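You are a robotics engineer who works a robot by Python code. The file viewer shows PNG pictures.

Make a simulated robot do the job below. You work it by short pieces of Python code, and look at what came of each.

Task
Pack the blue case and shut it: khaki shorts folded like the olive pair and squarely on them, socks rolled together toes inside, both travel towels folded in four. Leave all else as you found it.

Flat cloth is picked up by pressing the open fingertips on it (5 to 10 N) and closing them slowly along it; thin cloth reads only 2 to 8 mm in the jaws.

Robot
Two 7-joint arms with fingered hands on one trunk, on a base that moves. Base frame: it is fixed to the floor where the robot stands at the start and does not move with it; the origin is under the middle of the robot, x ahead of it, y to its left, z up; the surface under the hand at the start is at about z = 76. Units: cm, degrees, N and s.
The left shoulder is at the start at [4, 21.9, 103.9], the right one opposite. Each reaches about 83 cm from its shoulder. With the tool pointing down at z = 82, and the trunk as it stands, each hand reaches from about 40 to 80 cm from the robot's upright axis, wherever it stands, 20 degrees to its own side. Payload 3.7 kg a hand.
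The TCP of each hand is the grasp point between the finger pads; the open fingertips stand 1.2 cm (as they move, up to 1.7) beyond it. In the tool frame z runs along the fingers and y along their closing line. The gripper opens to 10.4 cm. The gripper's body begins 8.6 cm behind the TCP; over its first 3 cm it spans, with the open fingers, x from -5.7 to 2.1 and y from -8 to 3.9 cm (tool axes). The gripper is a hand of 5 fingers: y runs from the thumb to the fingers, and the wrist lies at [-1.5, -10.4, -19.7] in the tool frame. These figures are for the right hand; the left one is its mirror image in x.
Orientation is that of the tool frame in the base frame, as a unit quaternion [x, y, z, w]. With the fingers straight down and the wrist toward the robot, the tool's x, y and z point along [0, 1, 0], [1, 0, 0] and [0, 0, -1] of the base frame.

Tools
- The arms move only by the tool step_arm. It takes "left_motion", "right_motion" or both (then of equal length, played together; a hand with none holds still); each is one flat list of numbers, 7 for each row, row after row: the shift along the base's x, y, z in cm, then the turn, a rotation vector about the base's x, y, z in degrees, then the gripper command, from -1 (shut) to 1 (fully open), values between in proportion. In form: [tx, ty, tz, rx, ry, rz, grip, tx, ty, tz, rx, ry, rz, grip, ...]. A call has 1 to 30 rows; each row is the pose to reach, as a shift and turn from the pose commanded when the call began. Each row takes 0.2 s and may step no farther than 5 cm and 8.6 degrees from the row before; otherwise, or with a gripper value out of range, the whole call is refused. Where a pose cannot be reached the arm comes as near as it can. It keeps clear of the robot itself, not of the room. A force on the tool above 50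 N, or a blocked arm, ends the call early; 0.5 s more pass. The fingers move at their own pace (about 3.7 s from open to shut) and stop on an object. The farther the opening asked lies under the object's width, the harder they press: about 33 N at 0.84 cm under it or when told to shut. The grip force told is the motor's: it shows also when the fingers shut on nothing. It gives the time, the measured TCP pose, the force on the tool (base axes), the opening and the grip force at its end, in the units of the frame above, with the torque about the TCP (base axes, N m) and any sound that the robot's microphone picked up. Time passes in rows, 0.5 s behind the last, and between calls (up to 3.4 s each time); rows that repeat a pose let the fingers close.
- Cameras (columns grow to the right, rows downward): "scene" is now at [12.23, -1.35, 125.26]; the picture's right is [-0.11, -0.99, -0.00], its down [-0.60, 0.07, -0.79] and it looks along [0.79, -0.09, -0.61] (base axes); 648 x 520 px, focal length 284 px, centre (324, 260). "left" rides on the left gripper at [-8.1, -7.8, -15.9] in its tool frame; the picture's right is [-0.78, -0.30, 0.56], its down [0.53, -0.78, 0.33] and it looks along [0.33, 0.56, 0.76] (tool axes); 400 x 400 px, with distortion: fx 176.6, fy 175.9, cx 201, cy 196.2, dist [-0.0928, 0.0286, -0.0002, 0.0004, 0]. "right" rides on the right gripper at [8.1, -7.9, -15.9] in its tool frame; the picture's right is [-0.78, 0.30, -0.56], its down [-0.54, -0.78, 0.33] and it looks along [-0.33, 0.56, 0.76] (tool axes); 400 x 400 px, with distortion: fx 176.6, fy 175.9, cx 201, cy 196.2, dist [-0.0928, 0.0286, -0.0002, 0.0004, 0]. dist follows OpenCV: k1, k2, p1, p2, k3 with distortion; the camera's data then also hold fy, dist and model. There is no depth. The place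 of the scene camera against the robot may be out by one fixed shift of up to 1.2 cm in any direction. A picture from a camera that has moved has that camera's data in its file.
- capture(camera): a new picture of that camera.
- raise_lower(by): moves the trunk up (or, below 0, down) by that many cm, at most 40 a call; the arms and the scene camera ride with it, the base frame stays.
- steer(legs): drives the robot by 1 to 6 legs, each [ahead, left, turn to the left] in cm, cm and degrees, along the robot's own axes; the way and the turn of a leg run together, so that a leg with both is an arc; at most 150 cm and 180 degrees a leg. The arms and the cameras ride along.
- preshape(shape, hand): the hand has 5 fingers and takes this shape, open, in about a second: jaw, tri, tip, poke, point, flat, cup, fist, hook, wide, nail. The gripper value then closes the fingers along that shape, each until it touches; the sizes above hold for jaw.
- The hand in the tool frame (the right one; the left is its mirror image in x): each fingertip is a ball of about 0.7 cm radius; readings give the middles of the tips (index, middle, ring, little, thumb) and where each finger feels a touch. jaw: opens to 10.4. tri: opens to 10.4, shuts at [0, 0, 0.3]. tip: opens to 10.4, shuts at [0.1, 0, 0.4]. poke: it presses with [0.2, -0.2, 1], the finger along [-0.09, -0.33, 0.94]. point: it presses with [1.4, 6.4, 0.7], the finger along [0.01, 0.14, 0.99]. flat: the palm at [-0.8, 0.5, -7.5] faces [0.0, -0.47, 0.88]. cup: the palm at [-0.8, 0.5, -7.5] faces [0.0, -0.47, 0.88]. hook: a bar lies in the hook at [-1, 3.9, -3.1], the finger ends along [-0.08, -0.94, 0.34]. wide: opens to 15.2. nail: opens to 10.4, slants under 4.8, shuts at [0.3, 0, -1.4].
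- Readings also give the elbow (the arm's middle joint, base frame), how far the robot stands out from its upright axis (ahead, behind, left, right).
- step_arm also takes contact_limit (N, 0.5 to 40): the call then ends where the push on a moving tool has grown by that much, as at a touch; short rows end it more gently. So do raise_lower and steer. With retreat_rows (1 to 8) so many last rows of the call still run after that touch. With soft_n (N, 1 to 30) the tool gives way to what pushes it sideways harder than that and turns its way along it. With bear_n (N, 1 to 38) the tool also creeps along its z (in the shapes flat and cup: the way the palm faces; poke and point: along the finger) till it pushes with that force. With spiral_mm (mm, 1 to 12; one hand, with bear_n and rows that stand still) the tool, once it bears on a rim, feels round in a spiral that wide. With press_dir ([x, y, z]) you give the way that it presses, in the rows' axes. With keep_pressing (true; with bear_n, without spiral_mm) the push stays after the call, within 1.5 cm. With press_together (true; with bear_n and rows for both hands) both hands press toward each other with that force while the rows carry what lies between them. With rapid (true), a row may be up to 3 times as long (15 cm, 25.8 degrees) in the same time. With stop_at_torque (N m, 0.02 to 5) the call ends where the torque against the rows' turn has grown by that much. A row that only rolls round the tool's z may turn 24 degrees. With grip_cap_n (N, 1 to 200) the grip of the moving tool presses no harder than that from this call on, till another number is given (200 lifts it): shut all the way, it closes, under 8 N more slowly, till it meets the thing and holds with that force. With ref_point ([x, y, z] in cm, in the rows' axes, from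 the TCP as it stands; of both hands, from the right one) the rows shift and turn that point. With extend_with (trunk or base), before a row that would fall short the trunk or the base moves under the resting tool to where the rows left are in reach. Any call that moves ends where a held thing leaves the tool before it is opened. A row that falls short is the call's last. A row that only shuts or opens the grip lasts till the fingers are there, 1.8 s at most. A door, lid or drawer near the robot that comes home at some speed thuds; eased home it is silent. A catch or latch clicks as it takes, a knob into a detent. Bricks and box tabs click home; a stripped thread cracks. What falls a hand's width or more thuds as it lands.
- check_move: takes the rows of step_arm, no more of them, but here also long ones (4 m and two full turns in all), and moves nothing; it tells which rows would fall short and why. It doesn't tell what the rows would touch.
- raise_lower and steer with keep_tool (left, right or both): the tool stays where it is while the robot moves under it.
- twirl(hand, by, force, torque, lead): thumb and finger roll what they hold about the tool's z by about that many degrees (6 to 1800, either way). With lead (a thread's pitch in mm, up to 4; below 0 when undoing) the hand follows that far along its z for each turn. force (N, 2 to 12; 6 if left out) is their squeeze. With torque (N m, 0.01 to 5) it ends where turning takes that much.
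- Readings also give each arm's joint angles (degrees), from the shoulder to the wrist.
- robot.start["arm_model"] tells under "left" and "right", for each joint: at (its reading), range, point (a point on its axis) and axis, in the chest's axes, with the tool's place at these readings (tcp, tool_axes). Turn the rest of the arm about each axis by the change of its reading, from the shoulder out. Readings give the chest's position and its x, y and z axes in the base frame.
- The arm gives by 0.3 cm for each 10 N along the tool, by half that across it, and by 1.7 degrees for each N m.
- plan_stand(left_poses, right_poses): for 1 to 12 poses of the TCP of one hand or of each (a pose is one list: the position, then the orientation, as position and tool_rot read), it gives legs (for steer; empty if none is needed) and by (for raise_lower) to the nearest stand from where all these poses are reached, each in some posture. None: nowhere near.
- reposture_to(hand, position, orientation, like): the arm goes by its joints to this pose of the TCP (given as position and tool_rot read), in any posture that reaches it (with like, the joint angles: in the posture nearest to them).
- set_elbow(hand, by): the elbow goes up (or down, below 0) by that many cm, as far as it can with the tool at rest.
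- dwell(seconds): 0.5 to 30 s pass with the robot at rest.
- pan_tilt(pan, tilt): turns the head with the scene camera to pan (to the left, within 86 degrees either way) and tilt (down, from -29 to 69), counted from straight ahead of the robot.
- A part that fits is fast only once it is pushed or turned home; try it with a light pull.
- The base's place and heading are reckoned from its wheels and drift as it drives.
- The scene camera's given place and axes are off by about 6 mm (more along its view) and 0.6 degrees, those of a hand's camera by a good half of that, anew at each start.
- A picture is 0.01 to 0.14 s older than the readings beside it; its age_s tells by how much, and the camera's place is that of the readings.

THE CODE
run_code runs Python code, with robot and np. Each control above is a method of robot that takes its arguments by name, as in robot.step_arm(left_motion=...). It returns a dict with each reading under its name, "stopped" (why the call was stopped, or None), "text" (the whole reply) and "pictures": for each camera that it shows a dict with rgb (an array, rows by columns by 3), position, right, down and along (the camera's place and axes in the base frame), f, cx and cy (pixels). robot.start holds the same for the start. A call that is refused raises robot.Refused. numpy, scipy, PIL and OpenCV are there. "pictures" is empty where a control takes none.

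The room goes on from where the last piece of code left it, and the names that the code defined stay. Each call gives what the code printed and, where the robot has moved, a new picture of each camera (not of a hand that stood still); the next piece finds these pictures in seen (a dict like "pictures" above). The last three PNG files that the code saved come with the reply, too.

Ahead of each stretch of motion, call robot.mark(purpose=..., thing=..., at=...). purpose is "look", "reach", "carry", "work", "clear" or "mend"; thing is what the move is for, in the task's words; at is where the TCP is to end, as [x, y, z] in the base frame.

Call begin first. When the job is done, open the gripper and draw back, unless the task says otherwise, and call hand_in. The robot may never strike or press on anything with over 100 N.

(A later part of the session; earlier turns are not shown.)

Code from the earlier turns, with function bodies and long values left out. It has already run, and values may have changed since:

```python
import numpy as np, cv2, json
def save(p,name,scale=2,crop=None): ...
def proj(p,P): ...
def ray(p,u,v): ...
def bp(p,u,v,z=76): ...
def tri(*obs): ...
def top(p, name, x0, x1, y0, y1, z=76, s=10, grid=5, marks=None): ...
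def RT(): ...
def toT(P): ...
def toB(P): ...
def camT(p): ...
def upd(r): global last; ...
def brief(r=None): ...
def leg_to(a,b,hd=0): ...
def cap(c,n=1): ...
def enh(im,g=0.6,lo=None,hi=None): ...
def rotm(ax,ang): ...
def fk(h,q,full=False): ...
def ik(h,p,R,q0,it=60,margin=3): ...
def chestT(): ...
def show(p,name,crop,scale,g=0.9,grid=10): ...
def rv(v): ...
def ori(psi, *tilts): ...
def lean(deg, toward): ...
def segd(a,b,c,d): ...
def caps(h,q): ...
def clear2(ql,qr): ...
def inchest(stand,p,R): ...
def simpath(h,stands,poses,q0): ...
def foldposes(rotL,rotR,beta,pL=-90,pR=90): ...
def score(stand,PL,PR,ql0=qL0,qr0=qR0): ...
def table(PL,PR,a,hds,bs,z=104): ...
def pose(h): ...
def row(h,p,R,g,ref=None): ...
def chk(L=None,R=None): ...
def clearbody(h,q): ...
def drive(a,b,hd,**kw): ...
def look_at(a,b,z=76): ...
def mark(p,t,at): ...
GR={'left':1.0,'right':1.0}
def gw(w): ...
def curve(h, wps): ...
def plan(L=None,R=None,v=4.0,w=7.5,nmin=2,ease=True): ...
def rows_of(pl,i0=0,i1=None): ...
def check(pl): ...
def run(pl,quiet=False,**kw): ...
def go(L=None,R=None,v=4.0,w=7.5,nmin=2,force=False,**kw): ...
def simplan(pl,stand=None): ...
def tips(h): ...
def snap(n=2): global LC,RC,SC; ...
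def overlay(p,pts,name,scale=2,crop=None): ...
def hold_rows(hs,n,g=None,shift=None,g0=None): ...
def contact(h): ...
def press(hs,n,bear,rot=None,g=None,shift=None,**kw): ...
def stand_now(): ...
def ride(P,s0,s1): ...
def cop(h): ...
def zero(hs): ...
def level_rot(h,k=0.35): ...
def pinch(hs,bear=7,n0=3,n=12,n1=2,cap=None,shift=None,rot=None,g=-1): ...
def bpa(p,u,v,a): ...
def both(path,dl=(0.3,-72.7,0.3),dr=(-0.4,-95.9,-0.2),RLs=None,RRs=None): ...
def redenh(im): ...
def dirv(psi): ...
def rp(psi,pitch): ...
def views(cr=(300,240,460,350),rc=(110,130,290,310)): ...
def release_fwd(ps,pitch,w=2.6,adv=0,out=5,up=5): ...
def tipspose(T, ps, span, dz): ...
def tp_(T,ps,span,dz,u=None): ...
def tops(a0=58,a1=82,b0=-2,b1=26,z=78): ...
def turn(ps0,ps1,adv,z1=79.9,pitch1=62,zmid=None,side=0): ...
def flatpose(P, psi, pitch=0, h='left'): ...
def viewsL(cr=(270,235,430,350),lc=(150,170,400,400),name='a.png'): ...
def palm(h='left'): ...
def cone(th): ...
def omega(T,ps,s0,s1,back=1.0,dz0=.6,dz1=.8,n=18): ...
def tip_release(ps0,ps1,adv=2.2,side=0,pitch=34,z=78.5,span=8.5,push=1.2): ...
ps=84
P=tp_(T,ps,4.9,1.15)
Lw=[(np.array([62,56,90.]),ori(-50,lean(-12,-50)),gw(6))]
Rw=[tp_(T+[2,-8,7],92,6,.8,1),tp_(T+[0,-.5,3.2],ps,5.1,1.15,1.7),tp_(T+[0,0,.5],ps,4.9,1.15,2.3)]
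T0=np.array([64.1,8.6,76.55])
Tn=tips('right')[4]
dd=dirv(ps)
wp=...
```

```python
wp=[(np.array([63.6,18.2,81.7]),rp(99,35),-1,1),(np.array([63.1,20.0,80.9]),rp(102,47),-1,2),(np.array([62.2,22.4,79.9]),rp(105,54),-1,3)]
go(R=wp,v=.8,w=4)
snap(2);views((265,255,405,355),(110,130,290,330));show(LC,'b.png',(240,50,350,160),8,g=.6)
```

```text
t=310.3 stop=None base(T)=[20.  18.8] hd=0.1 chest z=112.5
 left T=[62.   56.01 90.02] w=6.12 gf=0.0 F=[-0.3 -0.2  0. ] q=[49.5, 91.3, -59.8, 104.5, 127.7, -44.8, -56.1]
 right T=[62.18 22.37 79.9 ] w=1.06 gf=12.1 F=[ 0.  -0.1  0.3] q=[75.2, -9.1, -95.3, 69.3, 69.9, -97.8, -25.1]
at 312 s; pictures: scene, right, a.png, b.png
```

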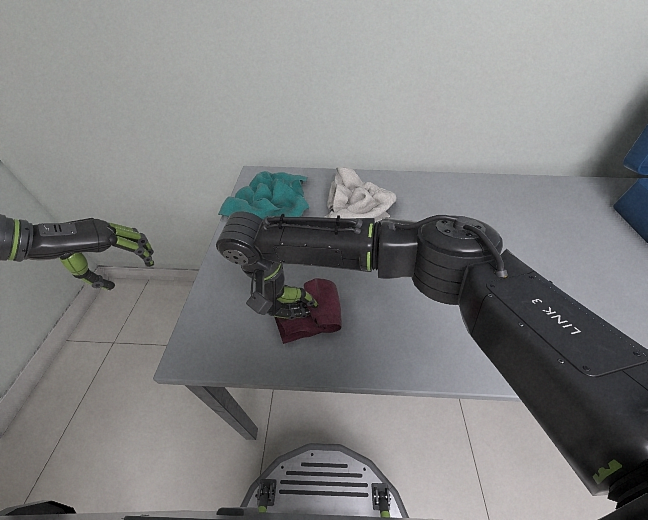

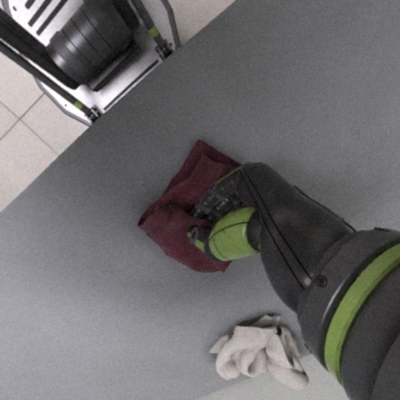

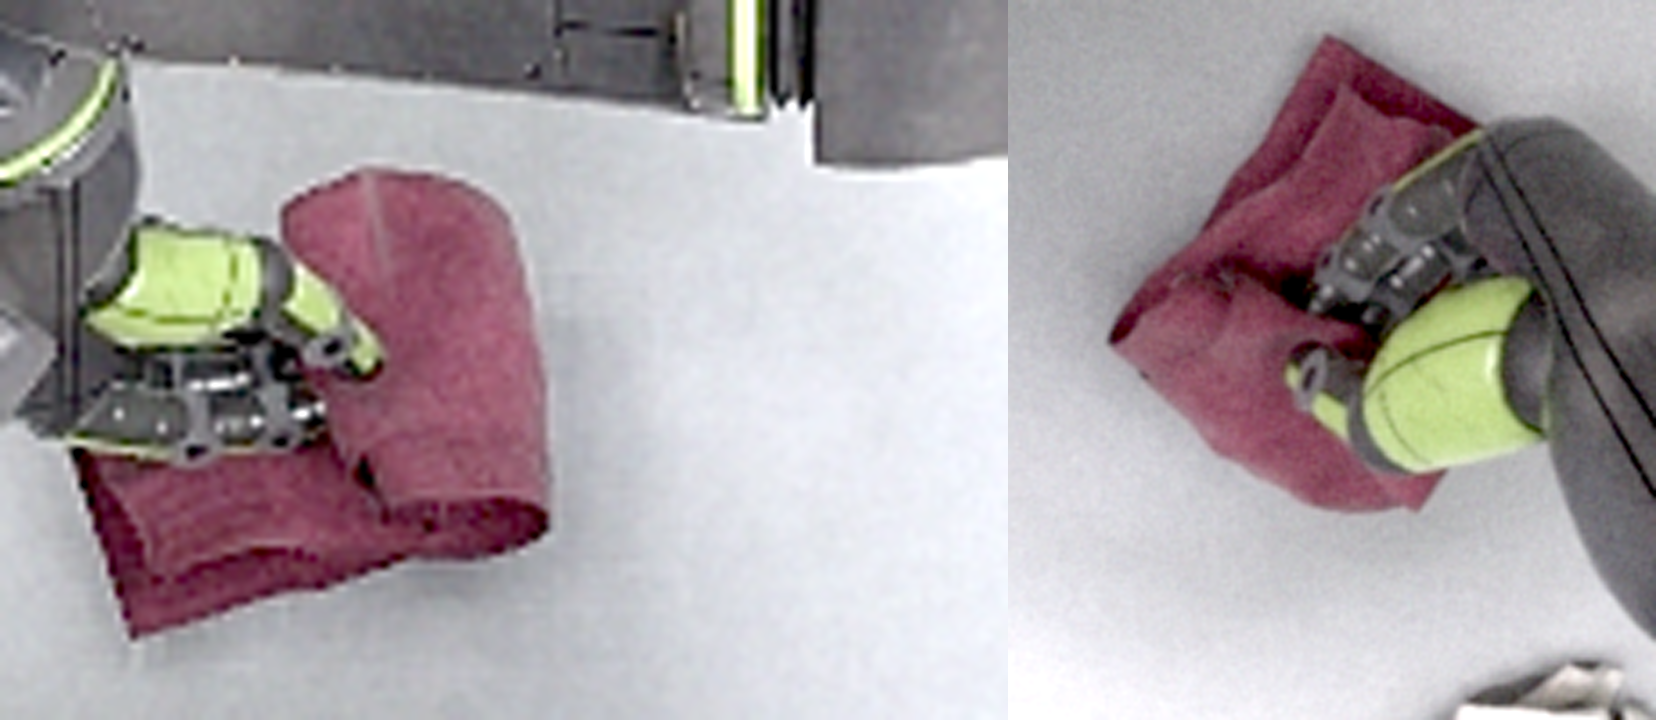

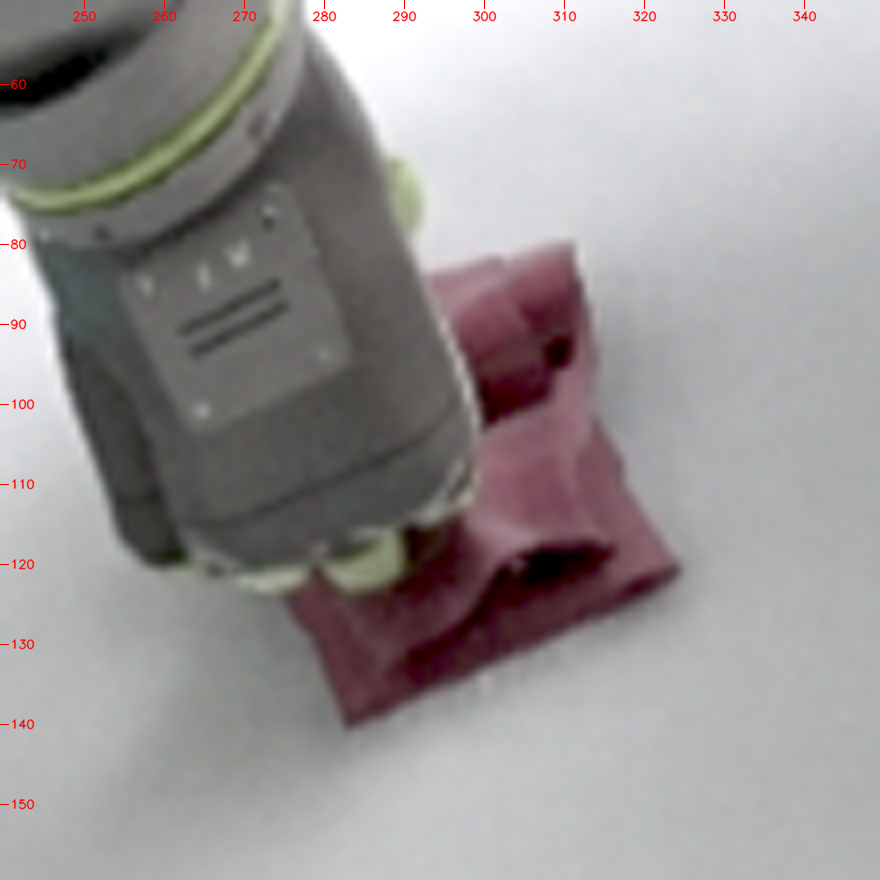

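```python
p,Rm=pose('right');y=Rm[:,1];z=Rm[:,2]
p1=p-[0,0,.5]
wp=[(p1,Rm,gw(1.1),.7),(p1-y*.8,Rm,gw(2.8),1.8),(p1-y*1.2-z*1.6+[0,0,-.3],rp(105,52),gw(3.8),2.7),(p1-y*1.2-z*3.4+[0,0,.6],rp(105,47),gw(4.4),3.5),(p1+[-.3,1.0,6.5],rp(104,30),gw(4.6),4.4),(np.array([63.5,17.5,87.]),rp(100,0),gw(4.6),5.6)]
mark('clear','socks',wp[-1][0])
go(R=wp,v=1.6,w=6,nmin=15)
snap(3);views((265,255,405,355),(110,130,290,330));tops(52,78,8,36,z=77.5);show(LC,'c.png',(240,50,350,160),8,g=.6)
```

```text
t=316.1 stop=None base(T)=[20.  18.8] hd=0.1 chest z=112.5
 left T=[62.   56.02 90.02] w=6.12 gf=0.0 F=[-0.3 -0.1  0.1] q=[49.5, 91.3, -59.9, 104.3, 128.1, -44.9, -56.6]
 right T=[63.57 17.53 87.03] w=4.41 gf=0.1 F=[-0.   0.1 -0.4] q=[65.6, 28.6, -66.7, 94.6, 93.7, -73.3, -41.5]
at 316 s; pictures: scene, right, a.png, b.png, c.png
```

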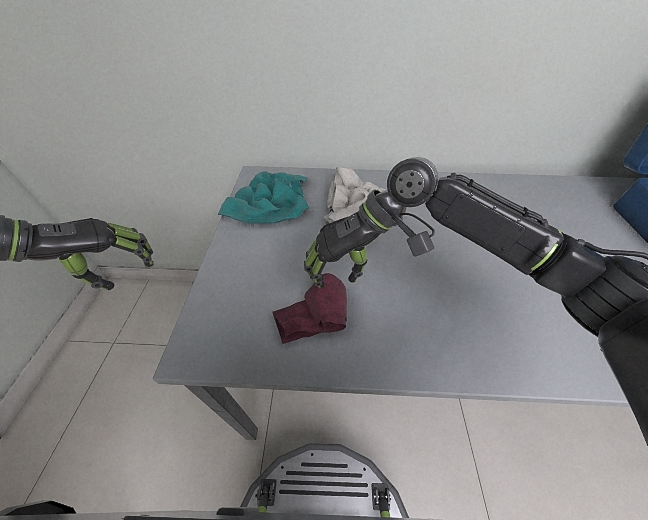

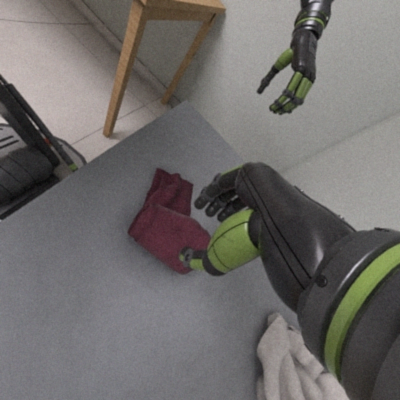

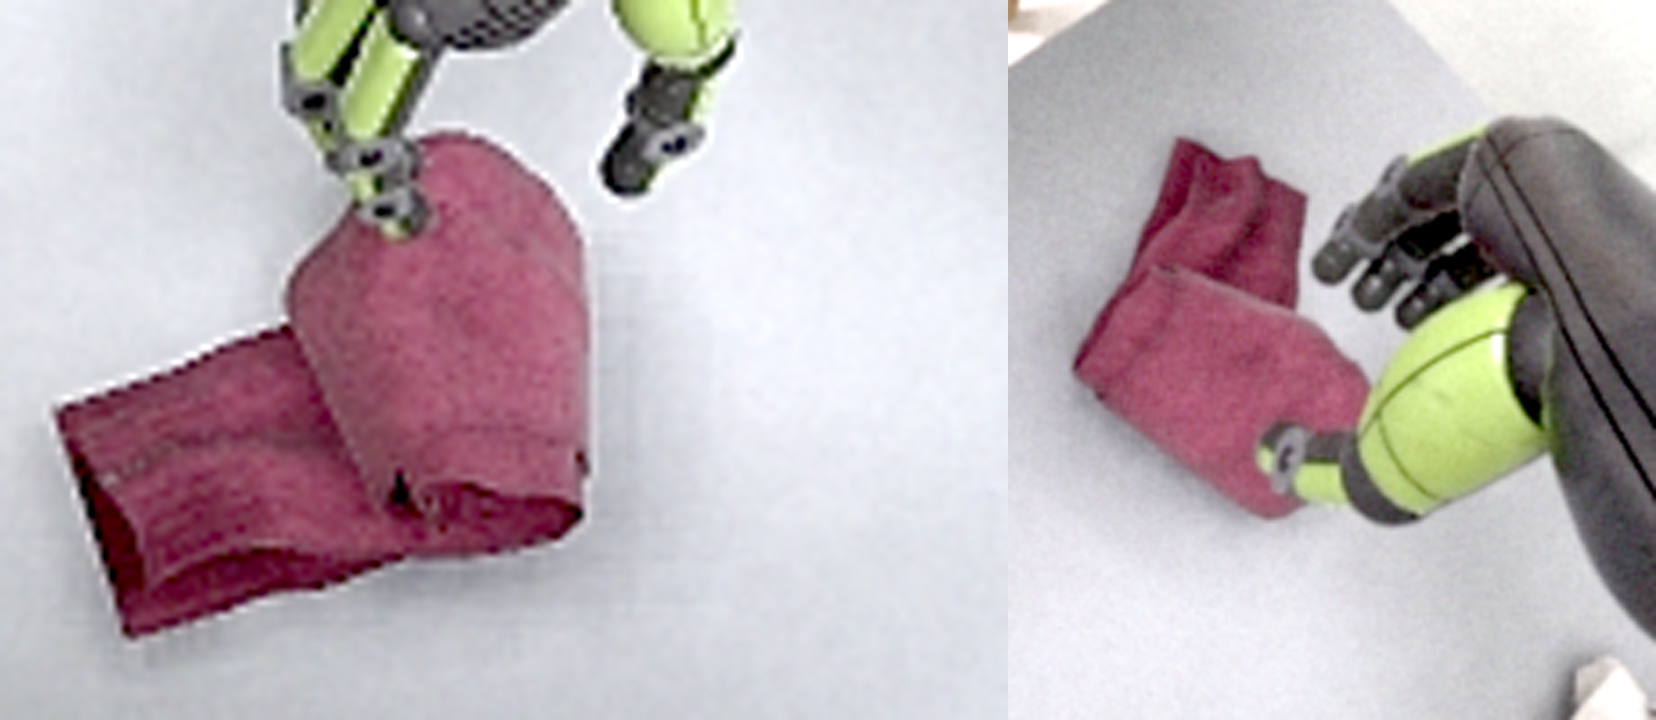

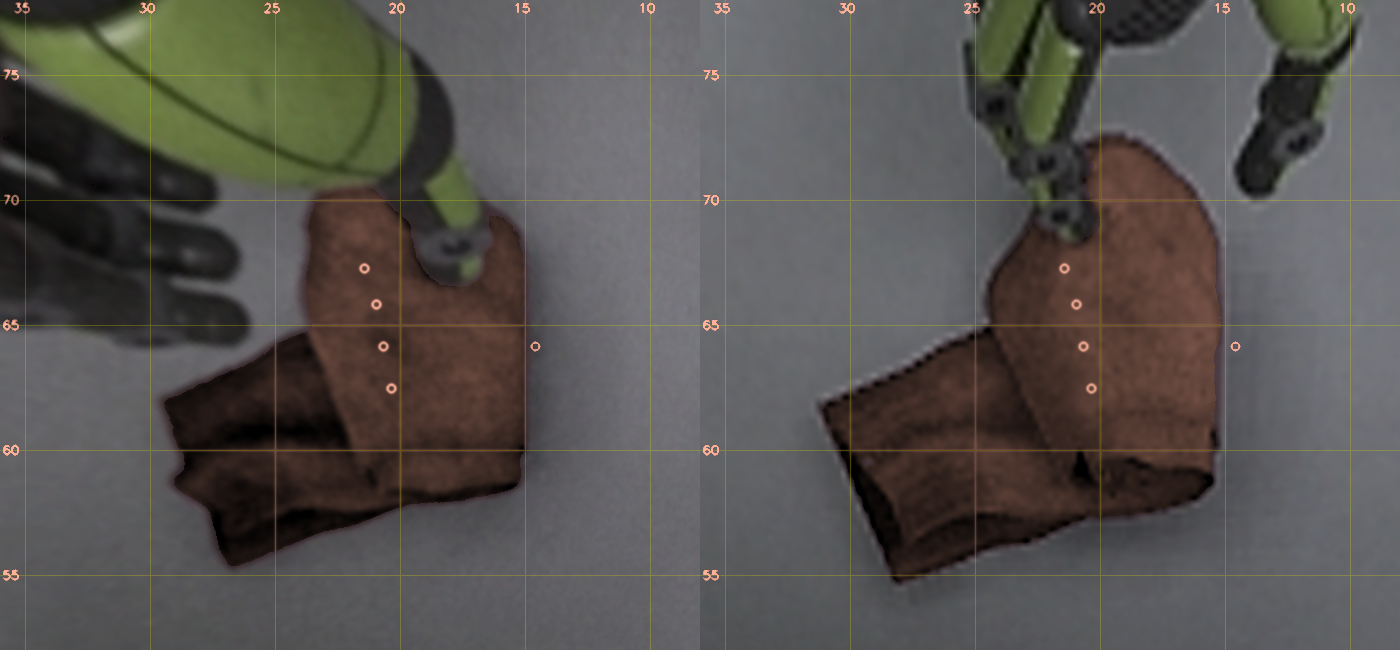

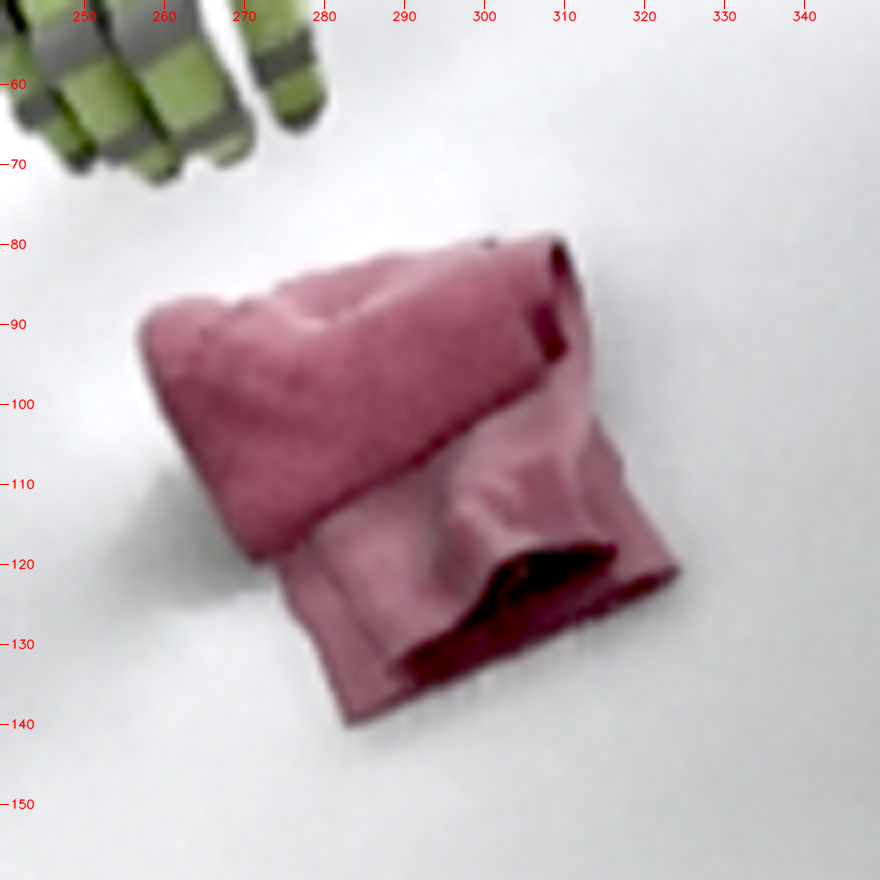

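```python
for j in robot.start['arm_model']['right']['joints'] if 'joints' in robot.start['arm_model']['right'] else []: print(j['range'])
ps=95
T=np.array([63.1,13.7,76.7])
Rw=[tp_(T+[0,-.3,5.2],ps,6.2,2.0,1),tp_(T+[0,0,.4],ps,5.9,1.8,2)]
for pe,pt in ((120,50),(115,45),(110,40)):
    Rw2=Rw+[(np.array([62,21.5,83.]),rp(105,22),-1,3),(np.array([58.2,27.7,79.6]),rp(pe,pt),-1,4),(np.array([56.7,31,82.6]),rp(pe,pt-5),-1,5)]
    print(pe,pt,check(plan(R=Rw2,v=3)))
# heights of the roll
print(tri([SC,LC],[(265+452/7.2,255+133/7.2),(240+165/8,50+300/8)]) if False else '')
```

```text
120 50 (17, 'every row is in reach')
115 45 (16, 'every row is in reach')
110 40 (16, 'every row is in reach')

at 316 s; pictures: scene
```

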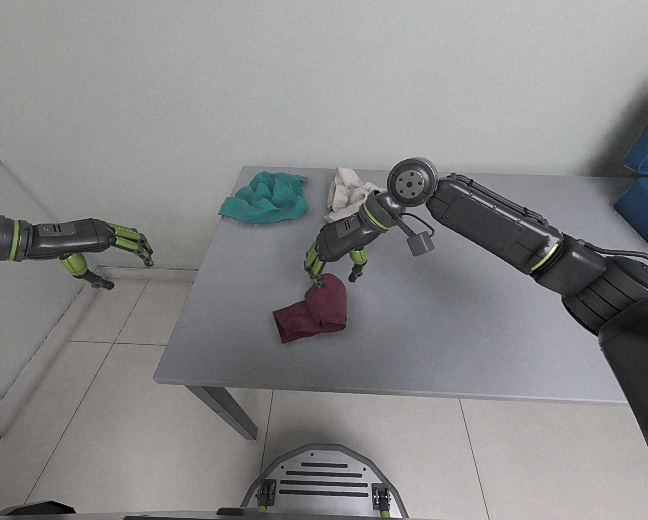

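```python
def sil(c):
    f=c['rgb'].astype(float);return (f[...,0]>f[...,1]*1.3)
def hand(c):
    f=c['rgb'].astype(float);g=f.mean(-1);return (~sil(c))&((g<75)|(f[...,1]>f[...,2]*1.3))
A,B,Z=np.meshgrid(np.arange(52,76,.2),np.arange(10,34,.2),np.arange(76,85,.2),indexing='ij')
X=np.stack([A,B,Z],-1);ok=np.ones(A.shape,bool)
for c in (SC,LC,RC):
    m=cv2.dilate((sil(c)|(hand(c) if c is not LC else False)).astype(np.uint8),np.ones((2,2)))
    uv=np.round(proj(c,X)).astype(int);u=np.clip(uv[...,0],0,m.shape[1]-1);v=np.clip(uv[...,1],0,m.shape[0]-1)
    ok&=m[v,u]>0
H=np.where(ok,Z,75.8).max(-1)
np.set_printoptions(linewidth=200)
print('b   ',np.arange(10,34,.2)[::5][::-1].round(0))
for i in range(len(H)-1,-1,-5):print('%.0f'%A[i,0,0],(H[i,::5][::-1]-75.8).round(1))
print(tri((SC,265+452/7.2,255+135/7.2),(LC,240+170/8,50+305/8)))
print(tri((SC,265+400/7.2,255+490/7.2),(LC,240+552/8,50+335/8)))
```

```text
b    [33. 32. 31. 30. 29. 28. 27. 26. 25. 24. 23. 22. 21. 20. 19. 18. 17. 16. 15. 14. 13. 12. 11. 10.]
76 [0. 0. 0. 0. 0. 0. 0. 0. 0. 0. 0. 0. 0. 0. 0. 0. 0. 0. 0. 0. 0. 0. 0. 0.]
75 [0. 0. 0. 0. 0. 0. 0. 0. 0. 0. 0. 0. 0. 0. 0. 0. 0. 0. 0. 0. 0. 0. 0. 0.]
74 [0. 0. 0. 0. 0. 0. 0. 0. 0. 0. 0. 0. 0. 0. 0. 0. 0. 0. 0. 0. 0. 0. 0. 0.]
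73 [0. 0. 0. 0. 0. 0. 0. 0. 0. 0. 0. 0. 0. 0. 0. 0. 0. 0. 0. 0. 0. 0. 0. 0.]
72 [0. 0. 0. 0. 0. 0. 0. 0. 0. 0. 0. 0. 0. 0. 0. 0. 0. 0. 0. 0. 0. 0. 0. 0.]
71 [0. 0. 0. 0. 0. 0. 0. 0. 0. 0. 0. 0. 0. 0. 0. 0. 0. 0. 0. 0. 0. 0. 0. 0.]
70 [0.  0.  0.  0.  0.  0.  0.  0.  0.  0.  0.  0.  0.  0.  0.  4.2 3.6 1.6 0.  0.  0.  0.  0.  0. ]
69 [0.  0.  0.  0.  0.  0.  0.  0.  0.  0.  0.  0.  0.  4.6 6.4 6.  5.  3.8 0.  0.  0.  0.  0.  0. ]
68 [0.  0.  0.  0.  0.  0.  0.  0.  0.  0.  0.  4.6 7.6 7.6 7.  6.4 5.6 4.4 1.8 0.  0.  0.  0.  0. ]
67 [0.  0.  0.  0.  0.  0.  0.  0.  0.  0.  8.6 8.6 6.2 7.4 6.6 6.  5.2 4.6 1.4 0.  0.  0.  0.  0. ]
66 [0.  0.  0.  0.  0.  0.  0.  0.  0.  1.6 9.  5.  6.2 7.  6.2 5.6 4.8 4.6 1.6 0.  0.  0.  0.  0. ]
65 [0.  0.  0.  0.  0.  0.  0.  0.4 1.4 5.4 7.  8.  6.4 6.6 6.  5.6 5.2 4.6 3.2 0.  0.  0.  0.  0. ]
64 [0.  0.  0.  0.  0.  0.  1.  1.8 2.8 6.2 8.2 5.4 6.2 7.  6.2 5.6 5.  4.4 3.6 0.  0.  0.  0.  0. ]
63 [0.  0.  0.  0.2 1.4 2.  2.8 3.6 4.2 7.  8.4 7.8 7.2 6.8 6.  5.6 4.8 4.4 0.  0.  0.  0.  0.  0. ]
62 [0.  0.  0.  1.4 2.4 3.6 4.4 5.2 5.8 6.6 7.6 7.8 7.2 6.6 6.2 5.4 4.8 3.8 0.2 0.  0.  0.  0.  0. ]
61 [0.  0.  0.  1.  2.  3.2 4.8 5.8 7.2 8.2 8.2 7.8 7.  6.4 5.4 5.  4.2 3.6 2.  0.  0.  0.  0.  0. ]
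60 [0.  0.  0.  0.  1.6 2.8 4.2 5.4 6.8 8.2 8.  7.  6.6 6.  5.2 4.6 4.2 3.4 2.  0.  0.  0.  0.  0. ]
59 [0.  0.  0.  0.  2.  3.2 4.4 5.6 6.6 8.  7.6 6.8 6.4 5.8 5.  4.6 4.  3.2 0.  0.  0.  0.  0.  0. ]
58 [0.  0.  0.  0.  0.  1.6 3.  4.4 5.8 7.  7.4 6.8 6.2 5.6 4.8 4.  0.  0.  0.  0.  0.  0.  0.  0. ]
57 [0.  0.  0.  0.  0.  1.4 2.6 4.  5.2 6.4 7.2 0.  0.  0.  0.  0.  0.  0.  0.  0.  0.  0.  0.  0. ]
56 [0.  0.  0.  0.  0.  0.8 2.2 1.4 0.  0.  0.  0.  0.  0.  0.  0.  0.  0.  0.  0.  0.  0.  0.  0. ]
55 [0. 0. 0. 0. 0. 0. 0. 0. 0. 0. 0. 0. 0. 0. 0. 0. 0. 0. 0. 0. 0. 0. 0. 0.]
54 [0. 0. 0. 0. 0. 0. 0. 0. 0. 0. 0. 0. 0. 0. 0. 0. 0. 0. 0. 0. 0. 0. 0. 0.]
53 [0. 0. 0. 0. 0. 0. 0. 0. 0. 0. 0. 0. 0. 0. 0. 0. 0. 0. 0. 0. 0. 0. 0. 0.]
(array([67.7153922 , 19.33859573, 83.12369361]), [[0.0, 1.3], [-1.2, -0.2]])
(array([58.23065522, 20.623781  , 79.176657  ]), [[-0.1, 0.8], [-0.8, -0.1]])
at 316 s; pictures: none, as the robot has not moved
```

```python
ps=114;dd=dirv(ps);F=np.array([61.9,22.5,0])
T=F-dd*3.8+[0,0,78.2]
wp=[tp_(T+dd*2.2+[0,0,5.6],ps-4,5.2,-.6,1),tp_(T+dd*1.7+[0,0,2.8],ps,5.2,-.7,1.8),tp_(T+dd*.6+[0,0,1.0],ps,5.2,-.7,2.5),tp_(T,ps,5.2,-.7,3.1)]
mark('reach','socks',wp[-1][0])
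go(R=wp,v=1.2,w=5,nmin=12)
print(np.round(tips('right'),1))
snap(3);views((265,255,405,355),(110,130,290,330));tops(52,78,8,36,z=77.5);show(LC,'c.png',(240,50,350,160),8,g=.6)
```

```text
t=319.5 stop=None base(T)=[20.  18.8] hd=0.1 chest z=112.5
 left T=[61.99 56.01 90.03] w=6.12 gf=0.1 F=[-0.1 -0.   0.1] q=[49.5, 91.3, -59.8, 104.4, 127.9, -44.9, -56.3]
 right T=[62.29 21.38 78.21] w=3.69 gf=0.0 F=[-0.6  0.6  1.4] q=[63.3, 17.2, -76.4, 83.9, 87.3, -73.7, -53.4]
[[60.7 23.4 77.4]
 [62.2 24.1 77.5]
 [63.8 24.9 77.9]
 [65.  25.8 79. ]
 [63.3 19.  78.3]]
at 320 s; pictures: scene, right, a.png, b.png, c.png
```

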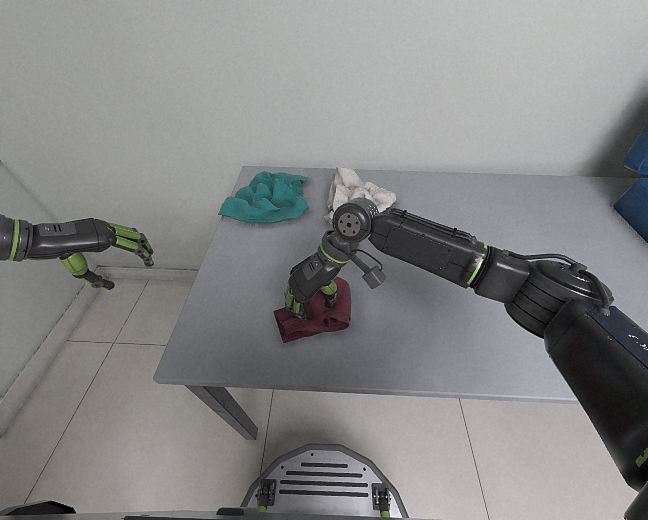

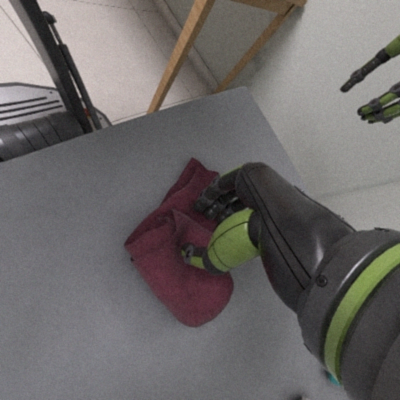

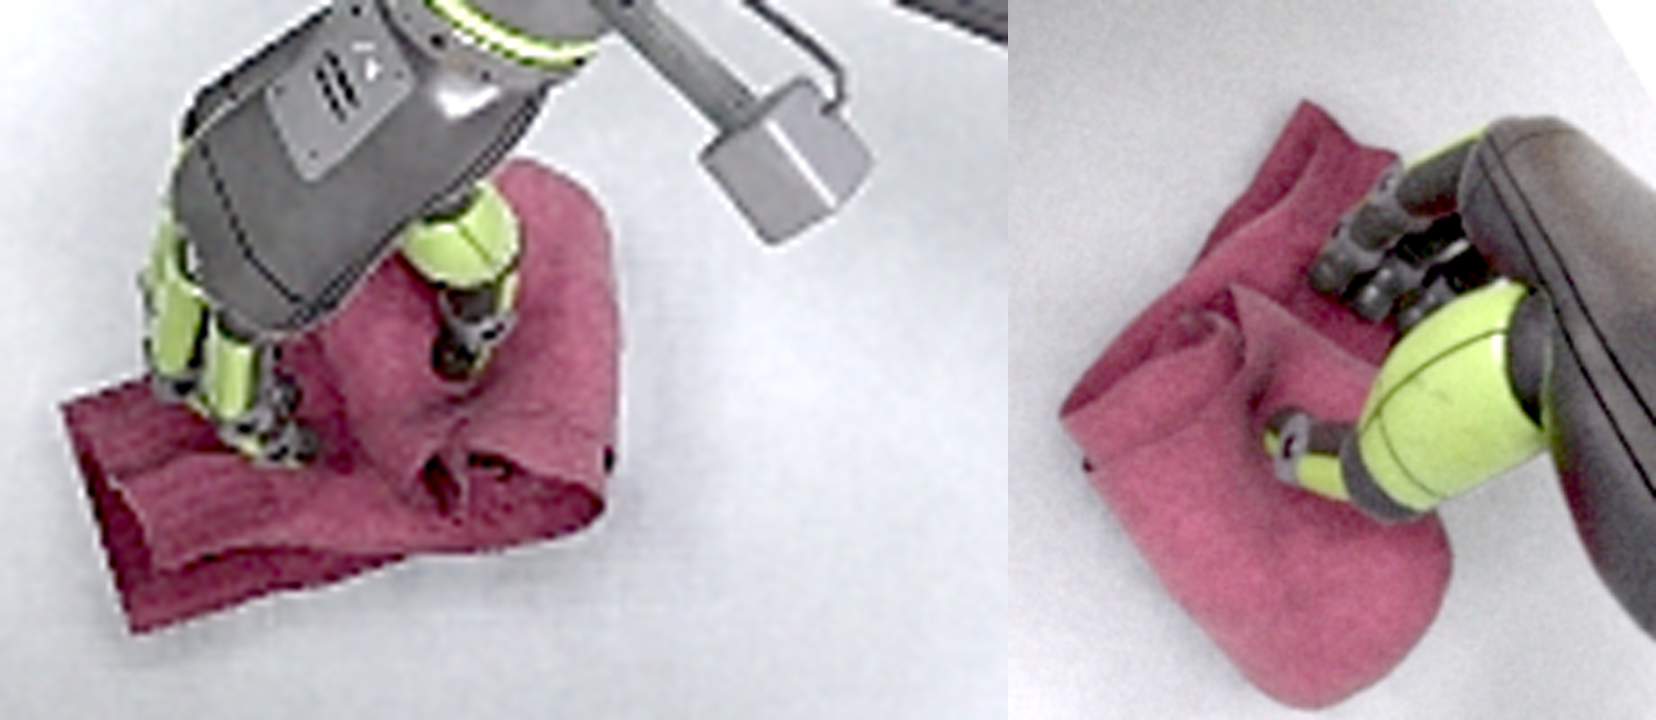

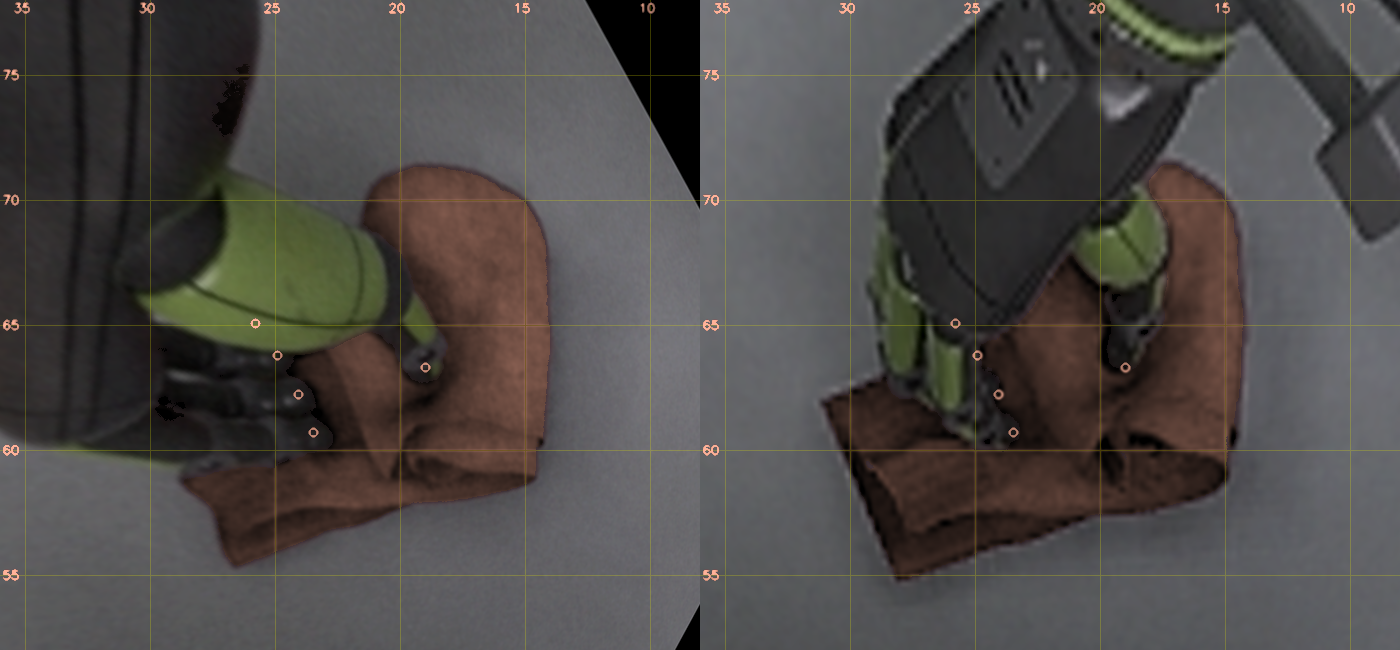

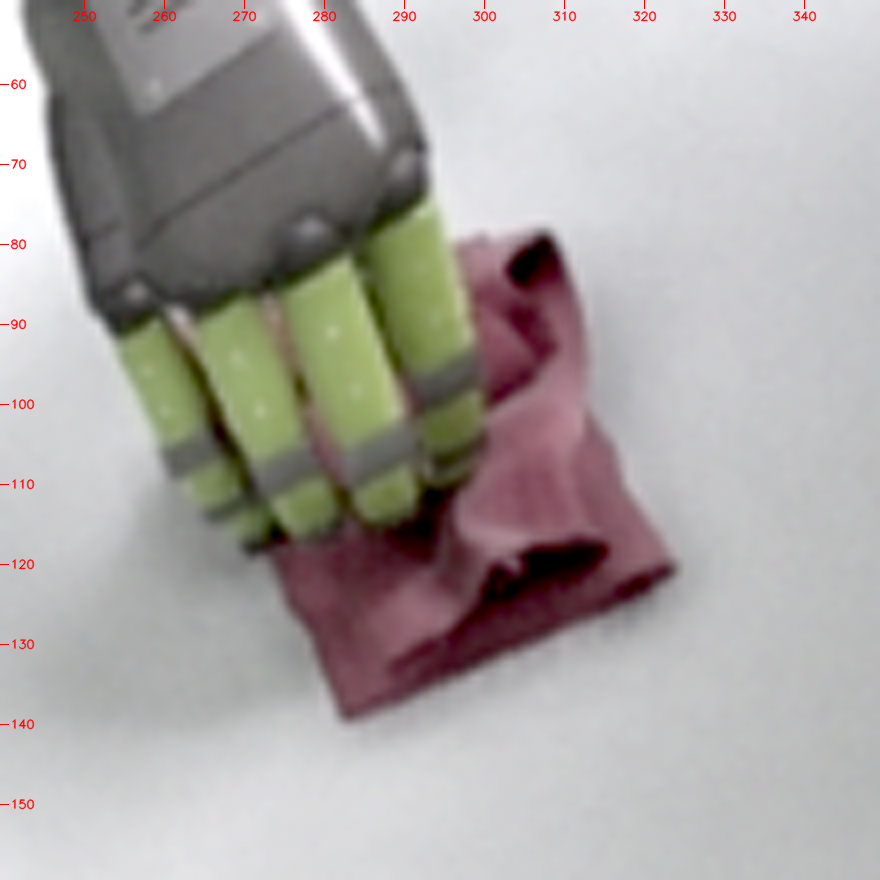

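```python
p,Rm=pose('right')
wp=[(p+dd*.3+[0,0,1.6],rp(114,12),gw(3.7),1),(p+dd*.6+[0,0,4.4],rp(112,6),gw(3.7),2),(np.array([63.0,19.6,85.2]),rp(104,-22),gw(4.2),3.5)]
mark('reach','socks',wp[-1][0])
go(R=wp,v=1.6,w=6,nmin=8)
snap(3);views((265,255,405,355),(110,130,290,330));tops(52,78,8,36,z=77.5);show(LC,'c.png',(240,50,350,160),8,g=.6)
```

```text
t=322.5 stop=None base(T)=[20.  18.8] hd=0.1 chest z=112.4
 left T=[62.01 56.02 90.03] w=6.12 gf=0.0 F=[-0.2  0.3 -0.1] q=[49.5, 91.3, -59.8, 104.3, 128.0, -45.0, -56.5]
 right T=[63.09 19.59 85.11] w=3.95 gf=0.0 F=[-0.6  0.3 -0.4] q=[53.5, 29.3, -58.9, 88.3, 108.3, -66.6, -63.4]
at 323 s; pictures: scene, right, a.png, b.png, c.png
```

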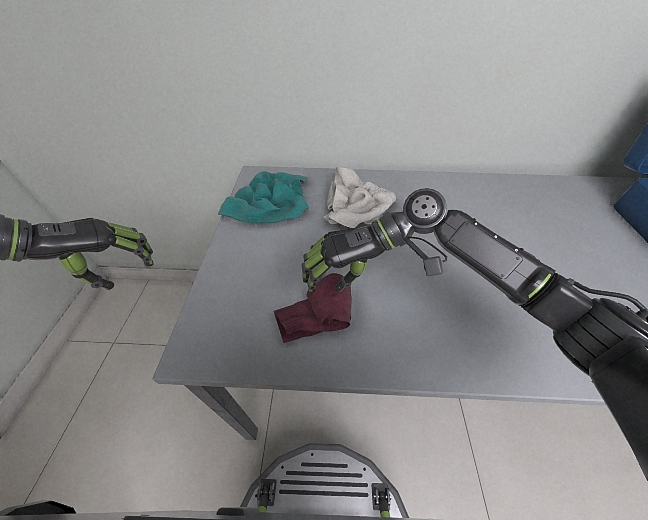

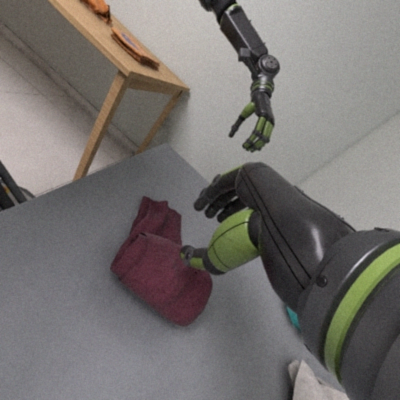

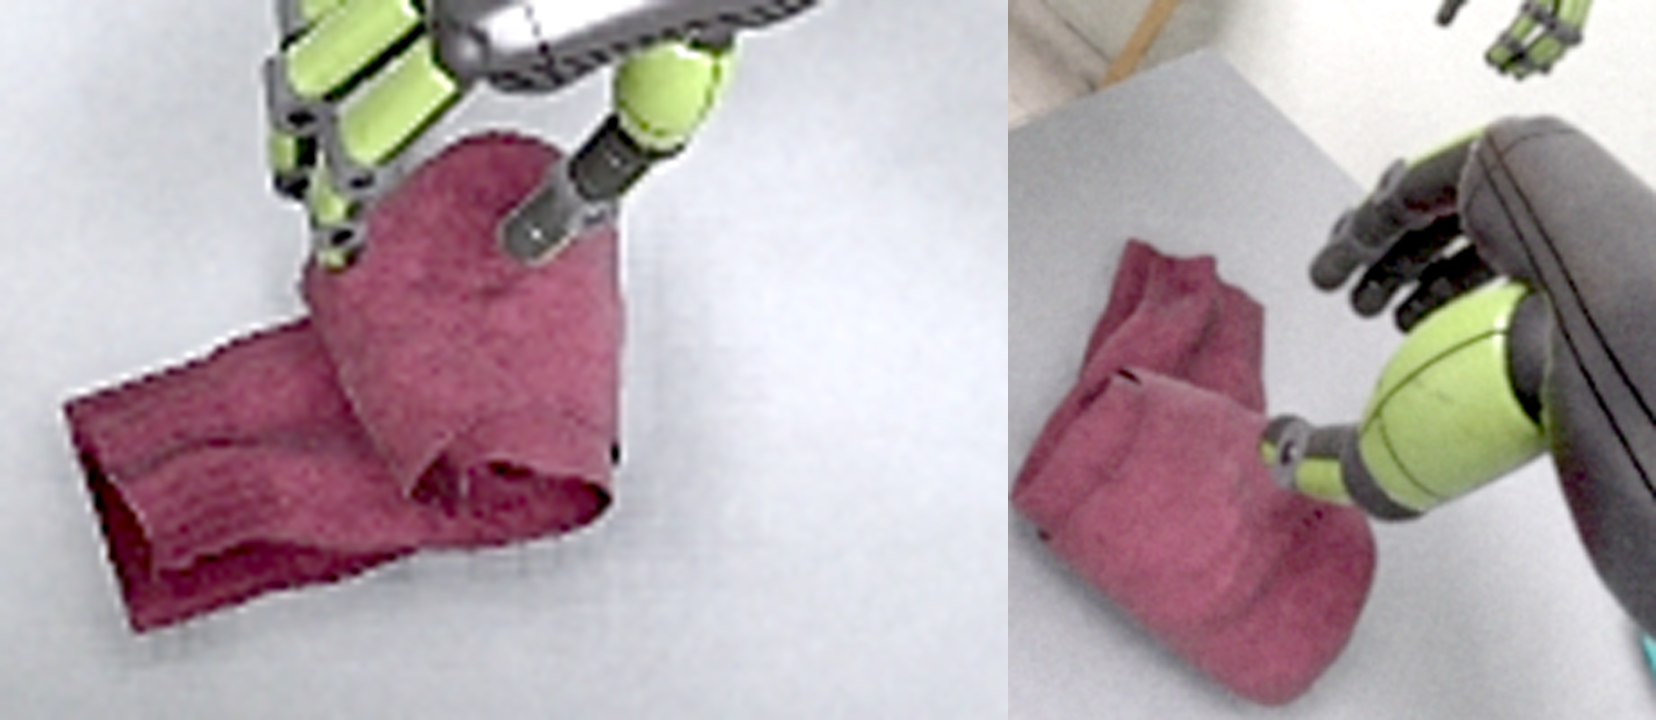

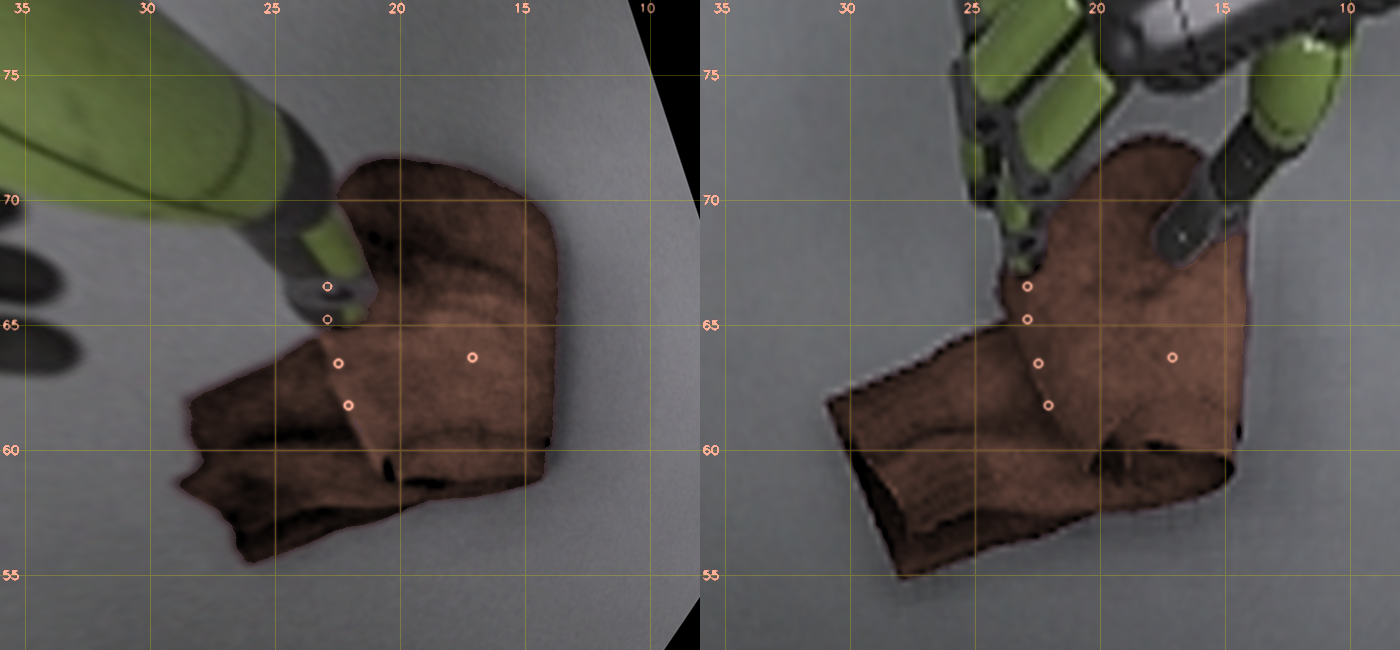

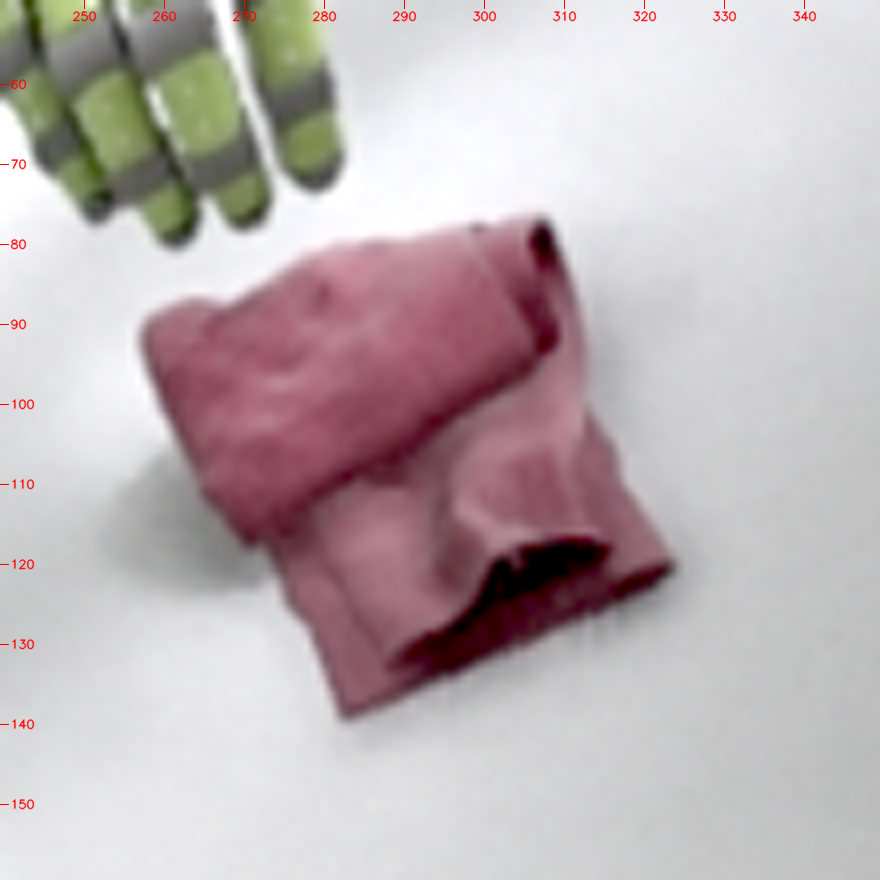

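```python
ps=102;dd=dirv(ps)
T=np.array([63.9,13.3,77.7])
wp=[tp_(T+dd*.2+[0,0,3.6],ps,6.7,2.1,1),tp_(T+[0,0,.3],ps,6.7,2.0,2.2),tp_(T+dd*.9,ps,5.5,1.45,3),tp_(T+dd*1.9+[0,0,.15],ps,4.1,.95,4),tp_(T+dd*2.8+[0,0,.35],ps,2.7,.55,5)]
wp.append((wp[-1][0],wp[-1][1],-1,6))
mark('work','socks',wp[-1][0])
go(R=wp,v=1.2,w=5,nmin=22,grip_cap_n=12)
print(np.round(tips('right'),1))
snap(3);views((265,255,405,355),(110,130,290,330));show(LC,'c.png',(240,50,350,160),8,g=.6)
```

```text
t=328.0 stop=None base(T)=[20.  18.8] hd=0.1 chest z=112.5
 left T=[62.01 55.99 90.03] w=6.12 gf=0.0 F=[-0.2 -0.1  0. ] q=[49.5, 91.2, -59.8, 104.3, 128.0, -44.9, -56.5]
 right T=[62.97 17.29 78.7 ] w=1.1 gf=11.8 F=[-0.3 -0.1  0.6] q=[52.1, 30.4, -64.3, 87.4, 99.9, -64.8, -62.5]
[[62.1 18.6 78.6]
 [63.8 18.9 78.6]
 [65.4 18.8 78.8]
 [66.9 18.9 80.1]
 [63.1 16.3 78.3]]
at 328 s; pictures: scene, right, a.png, c.png
```

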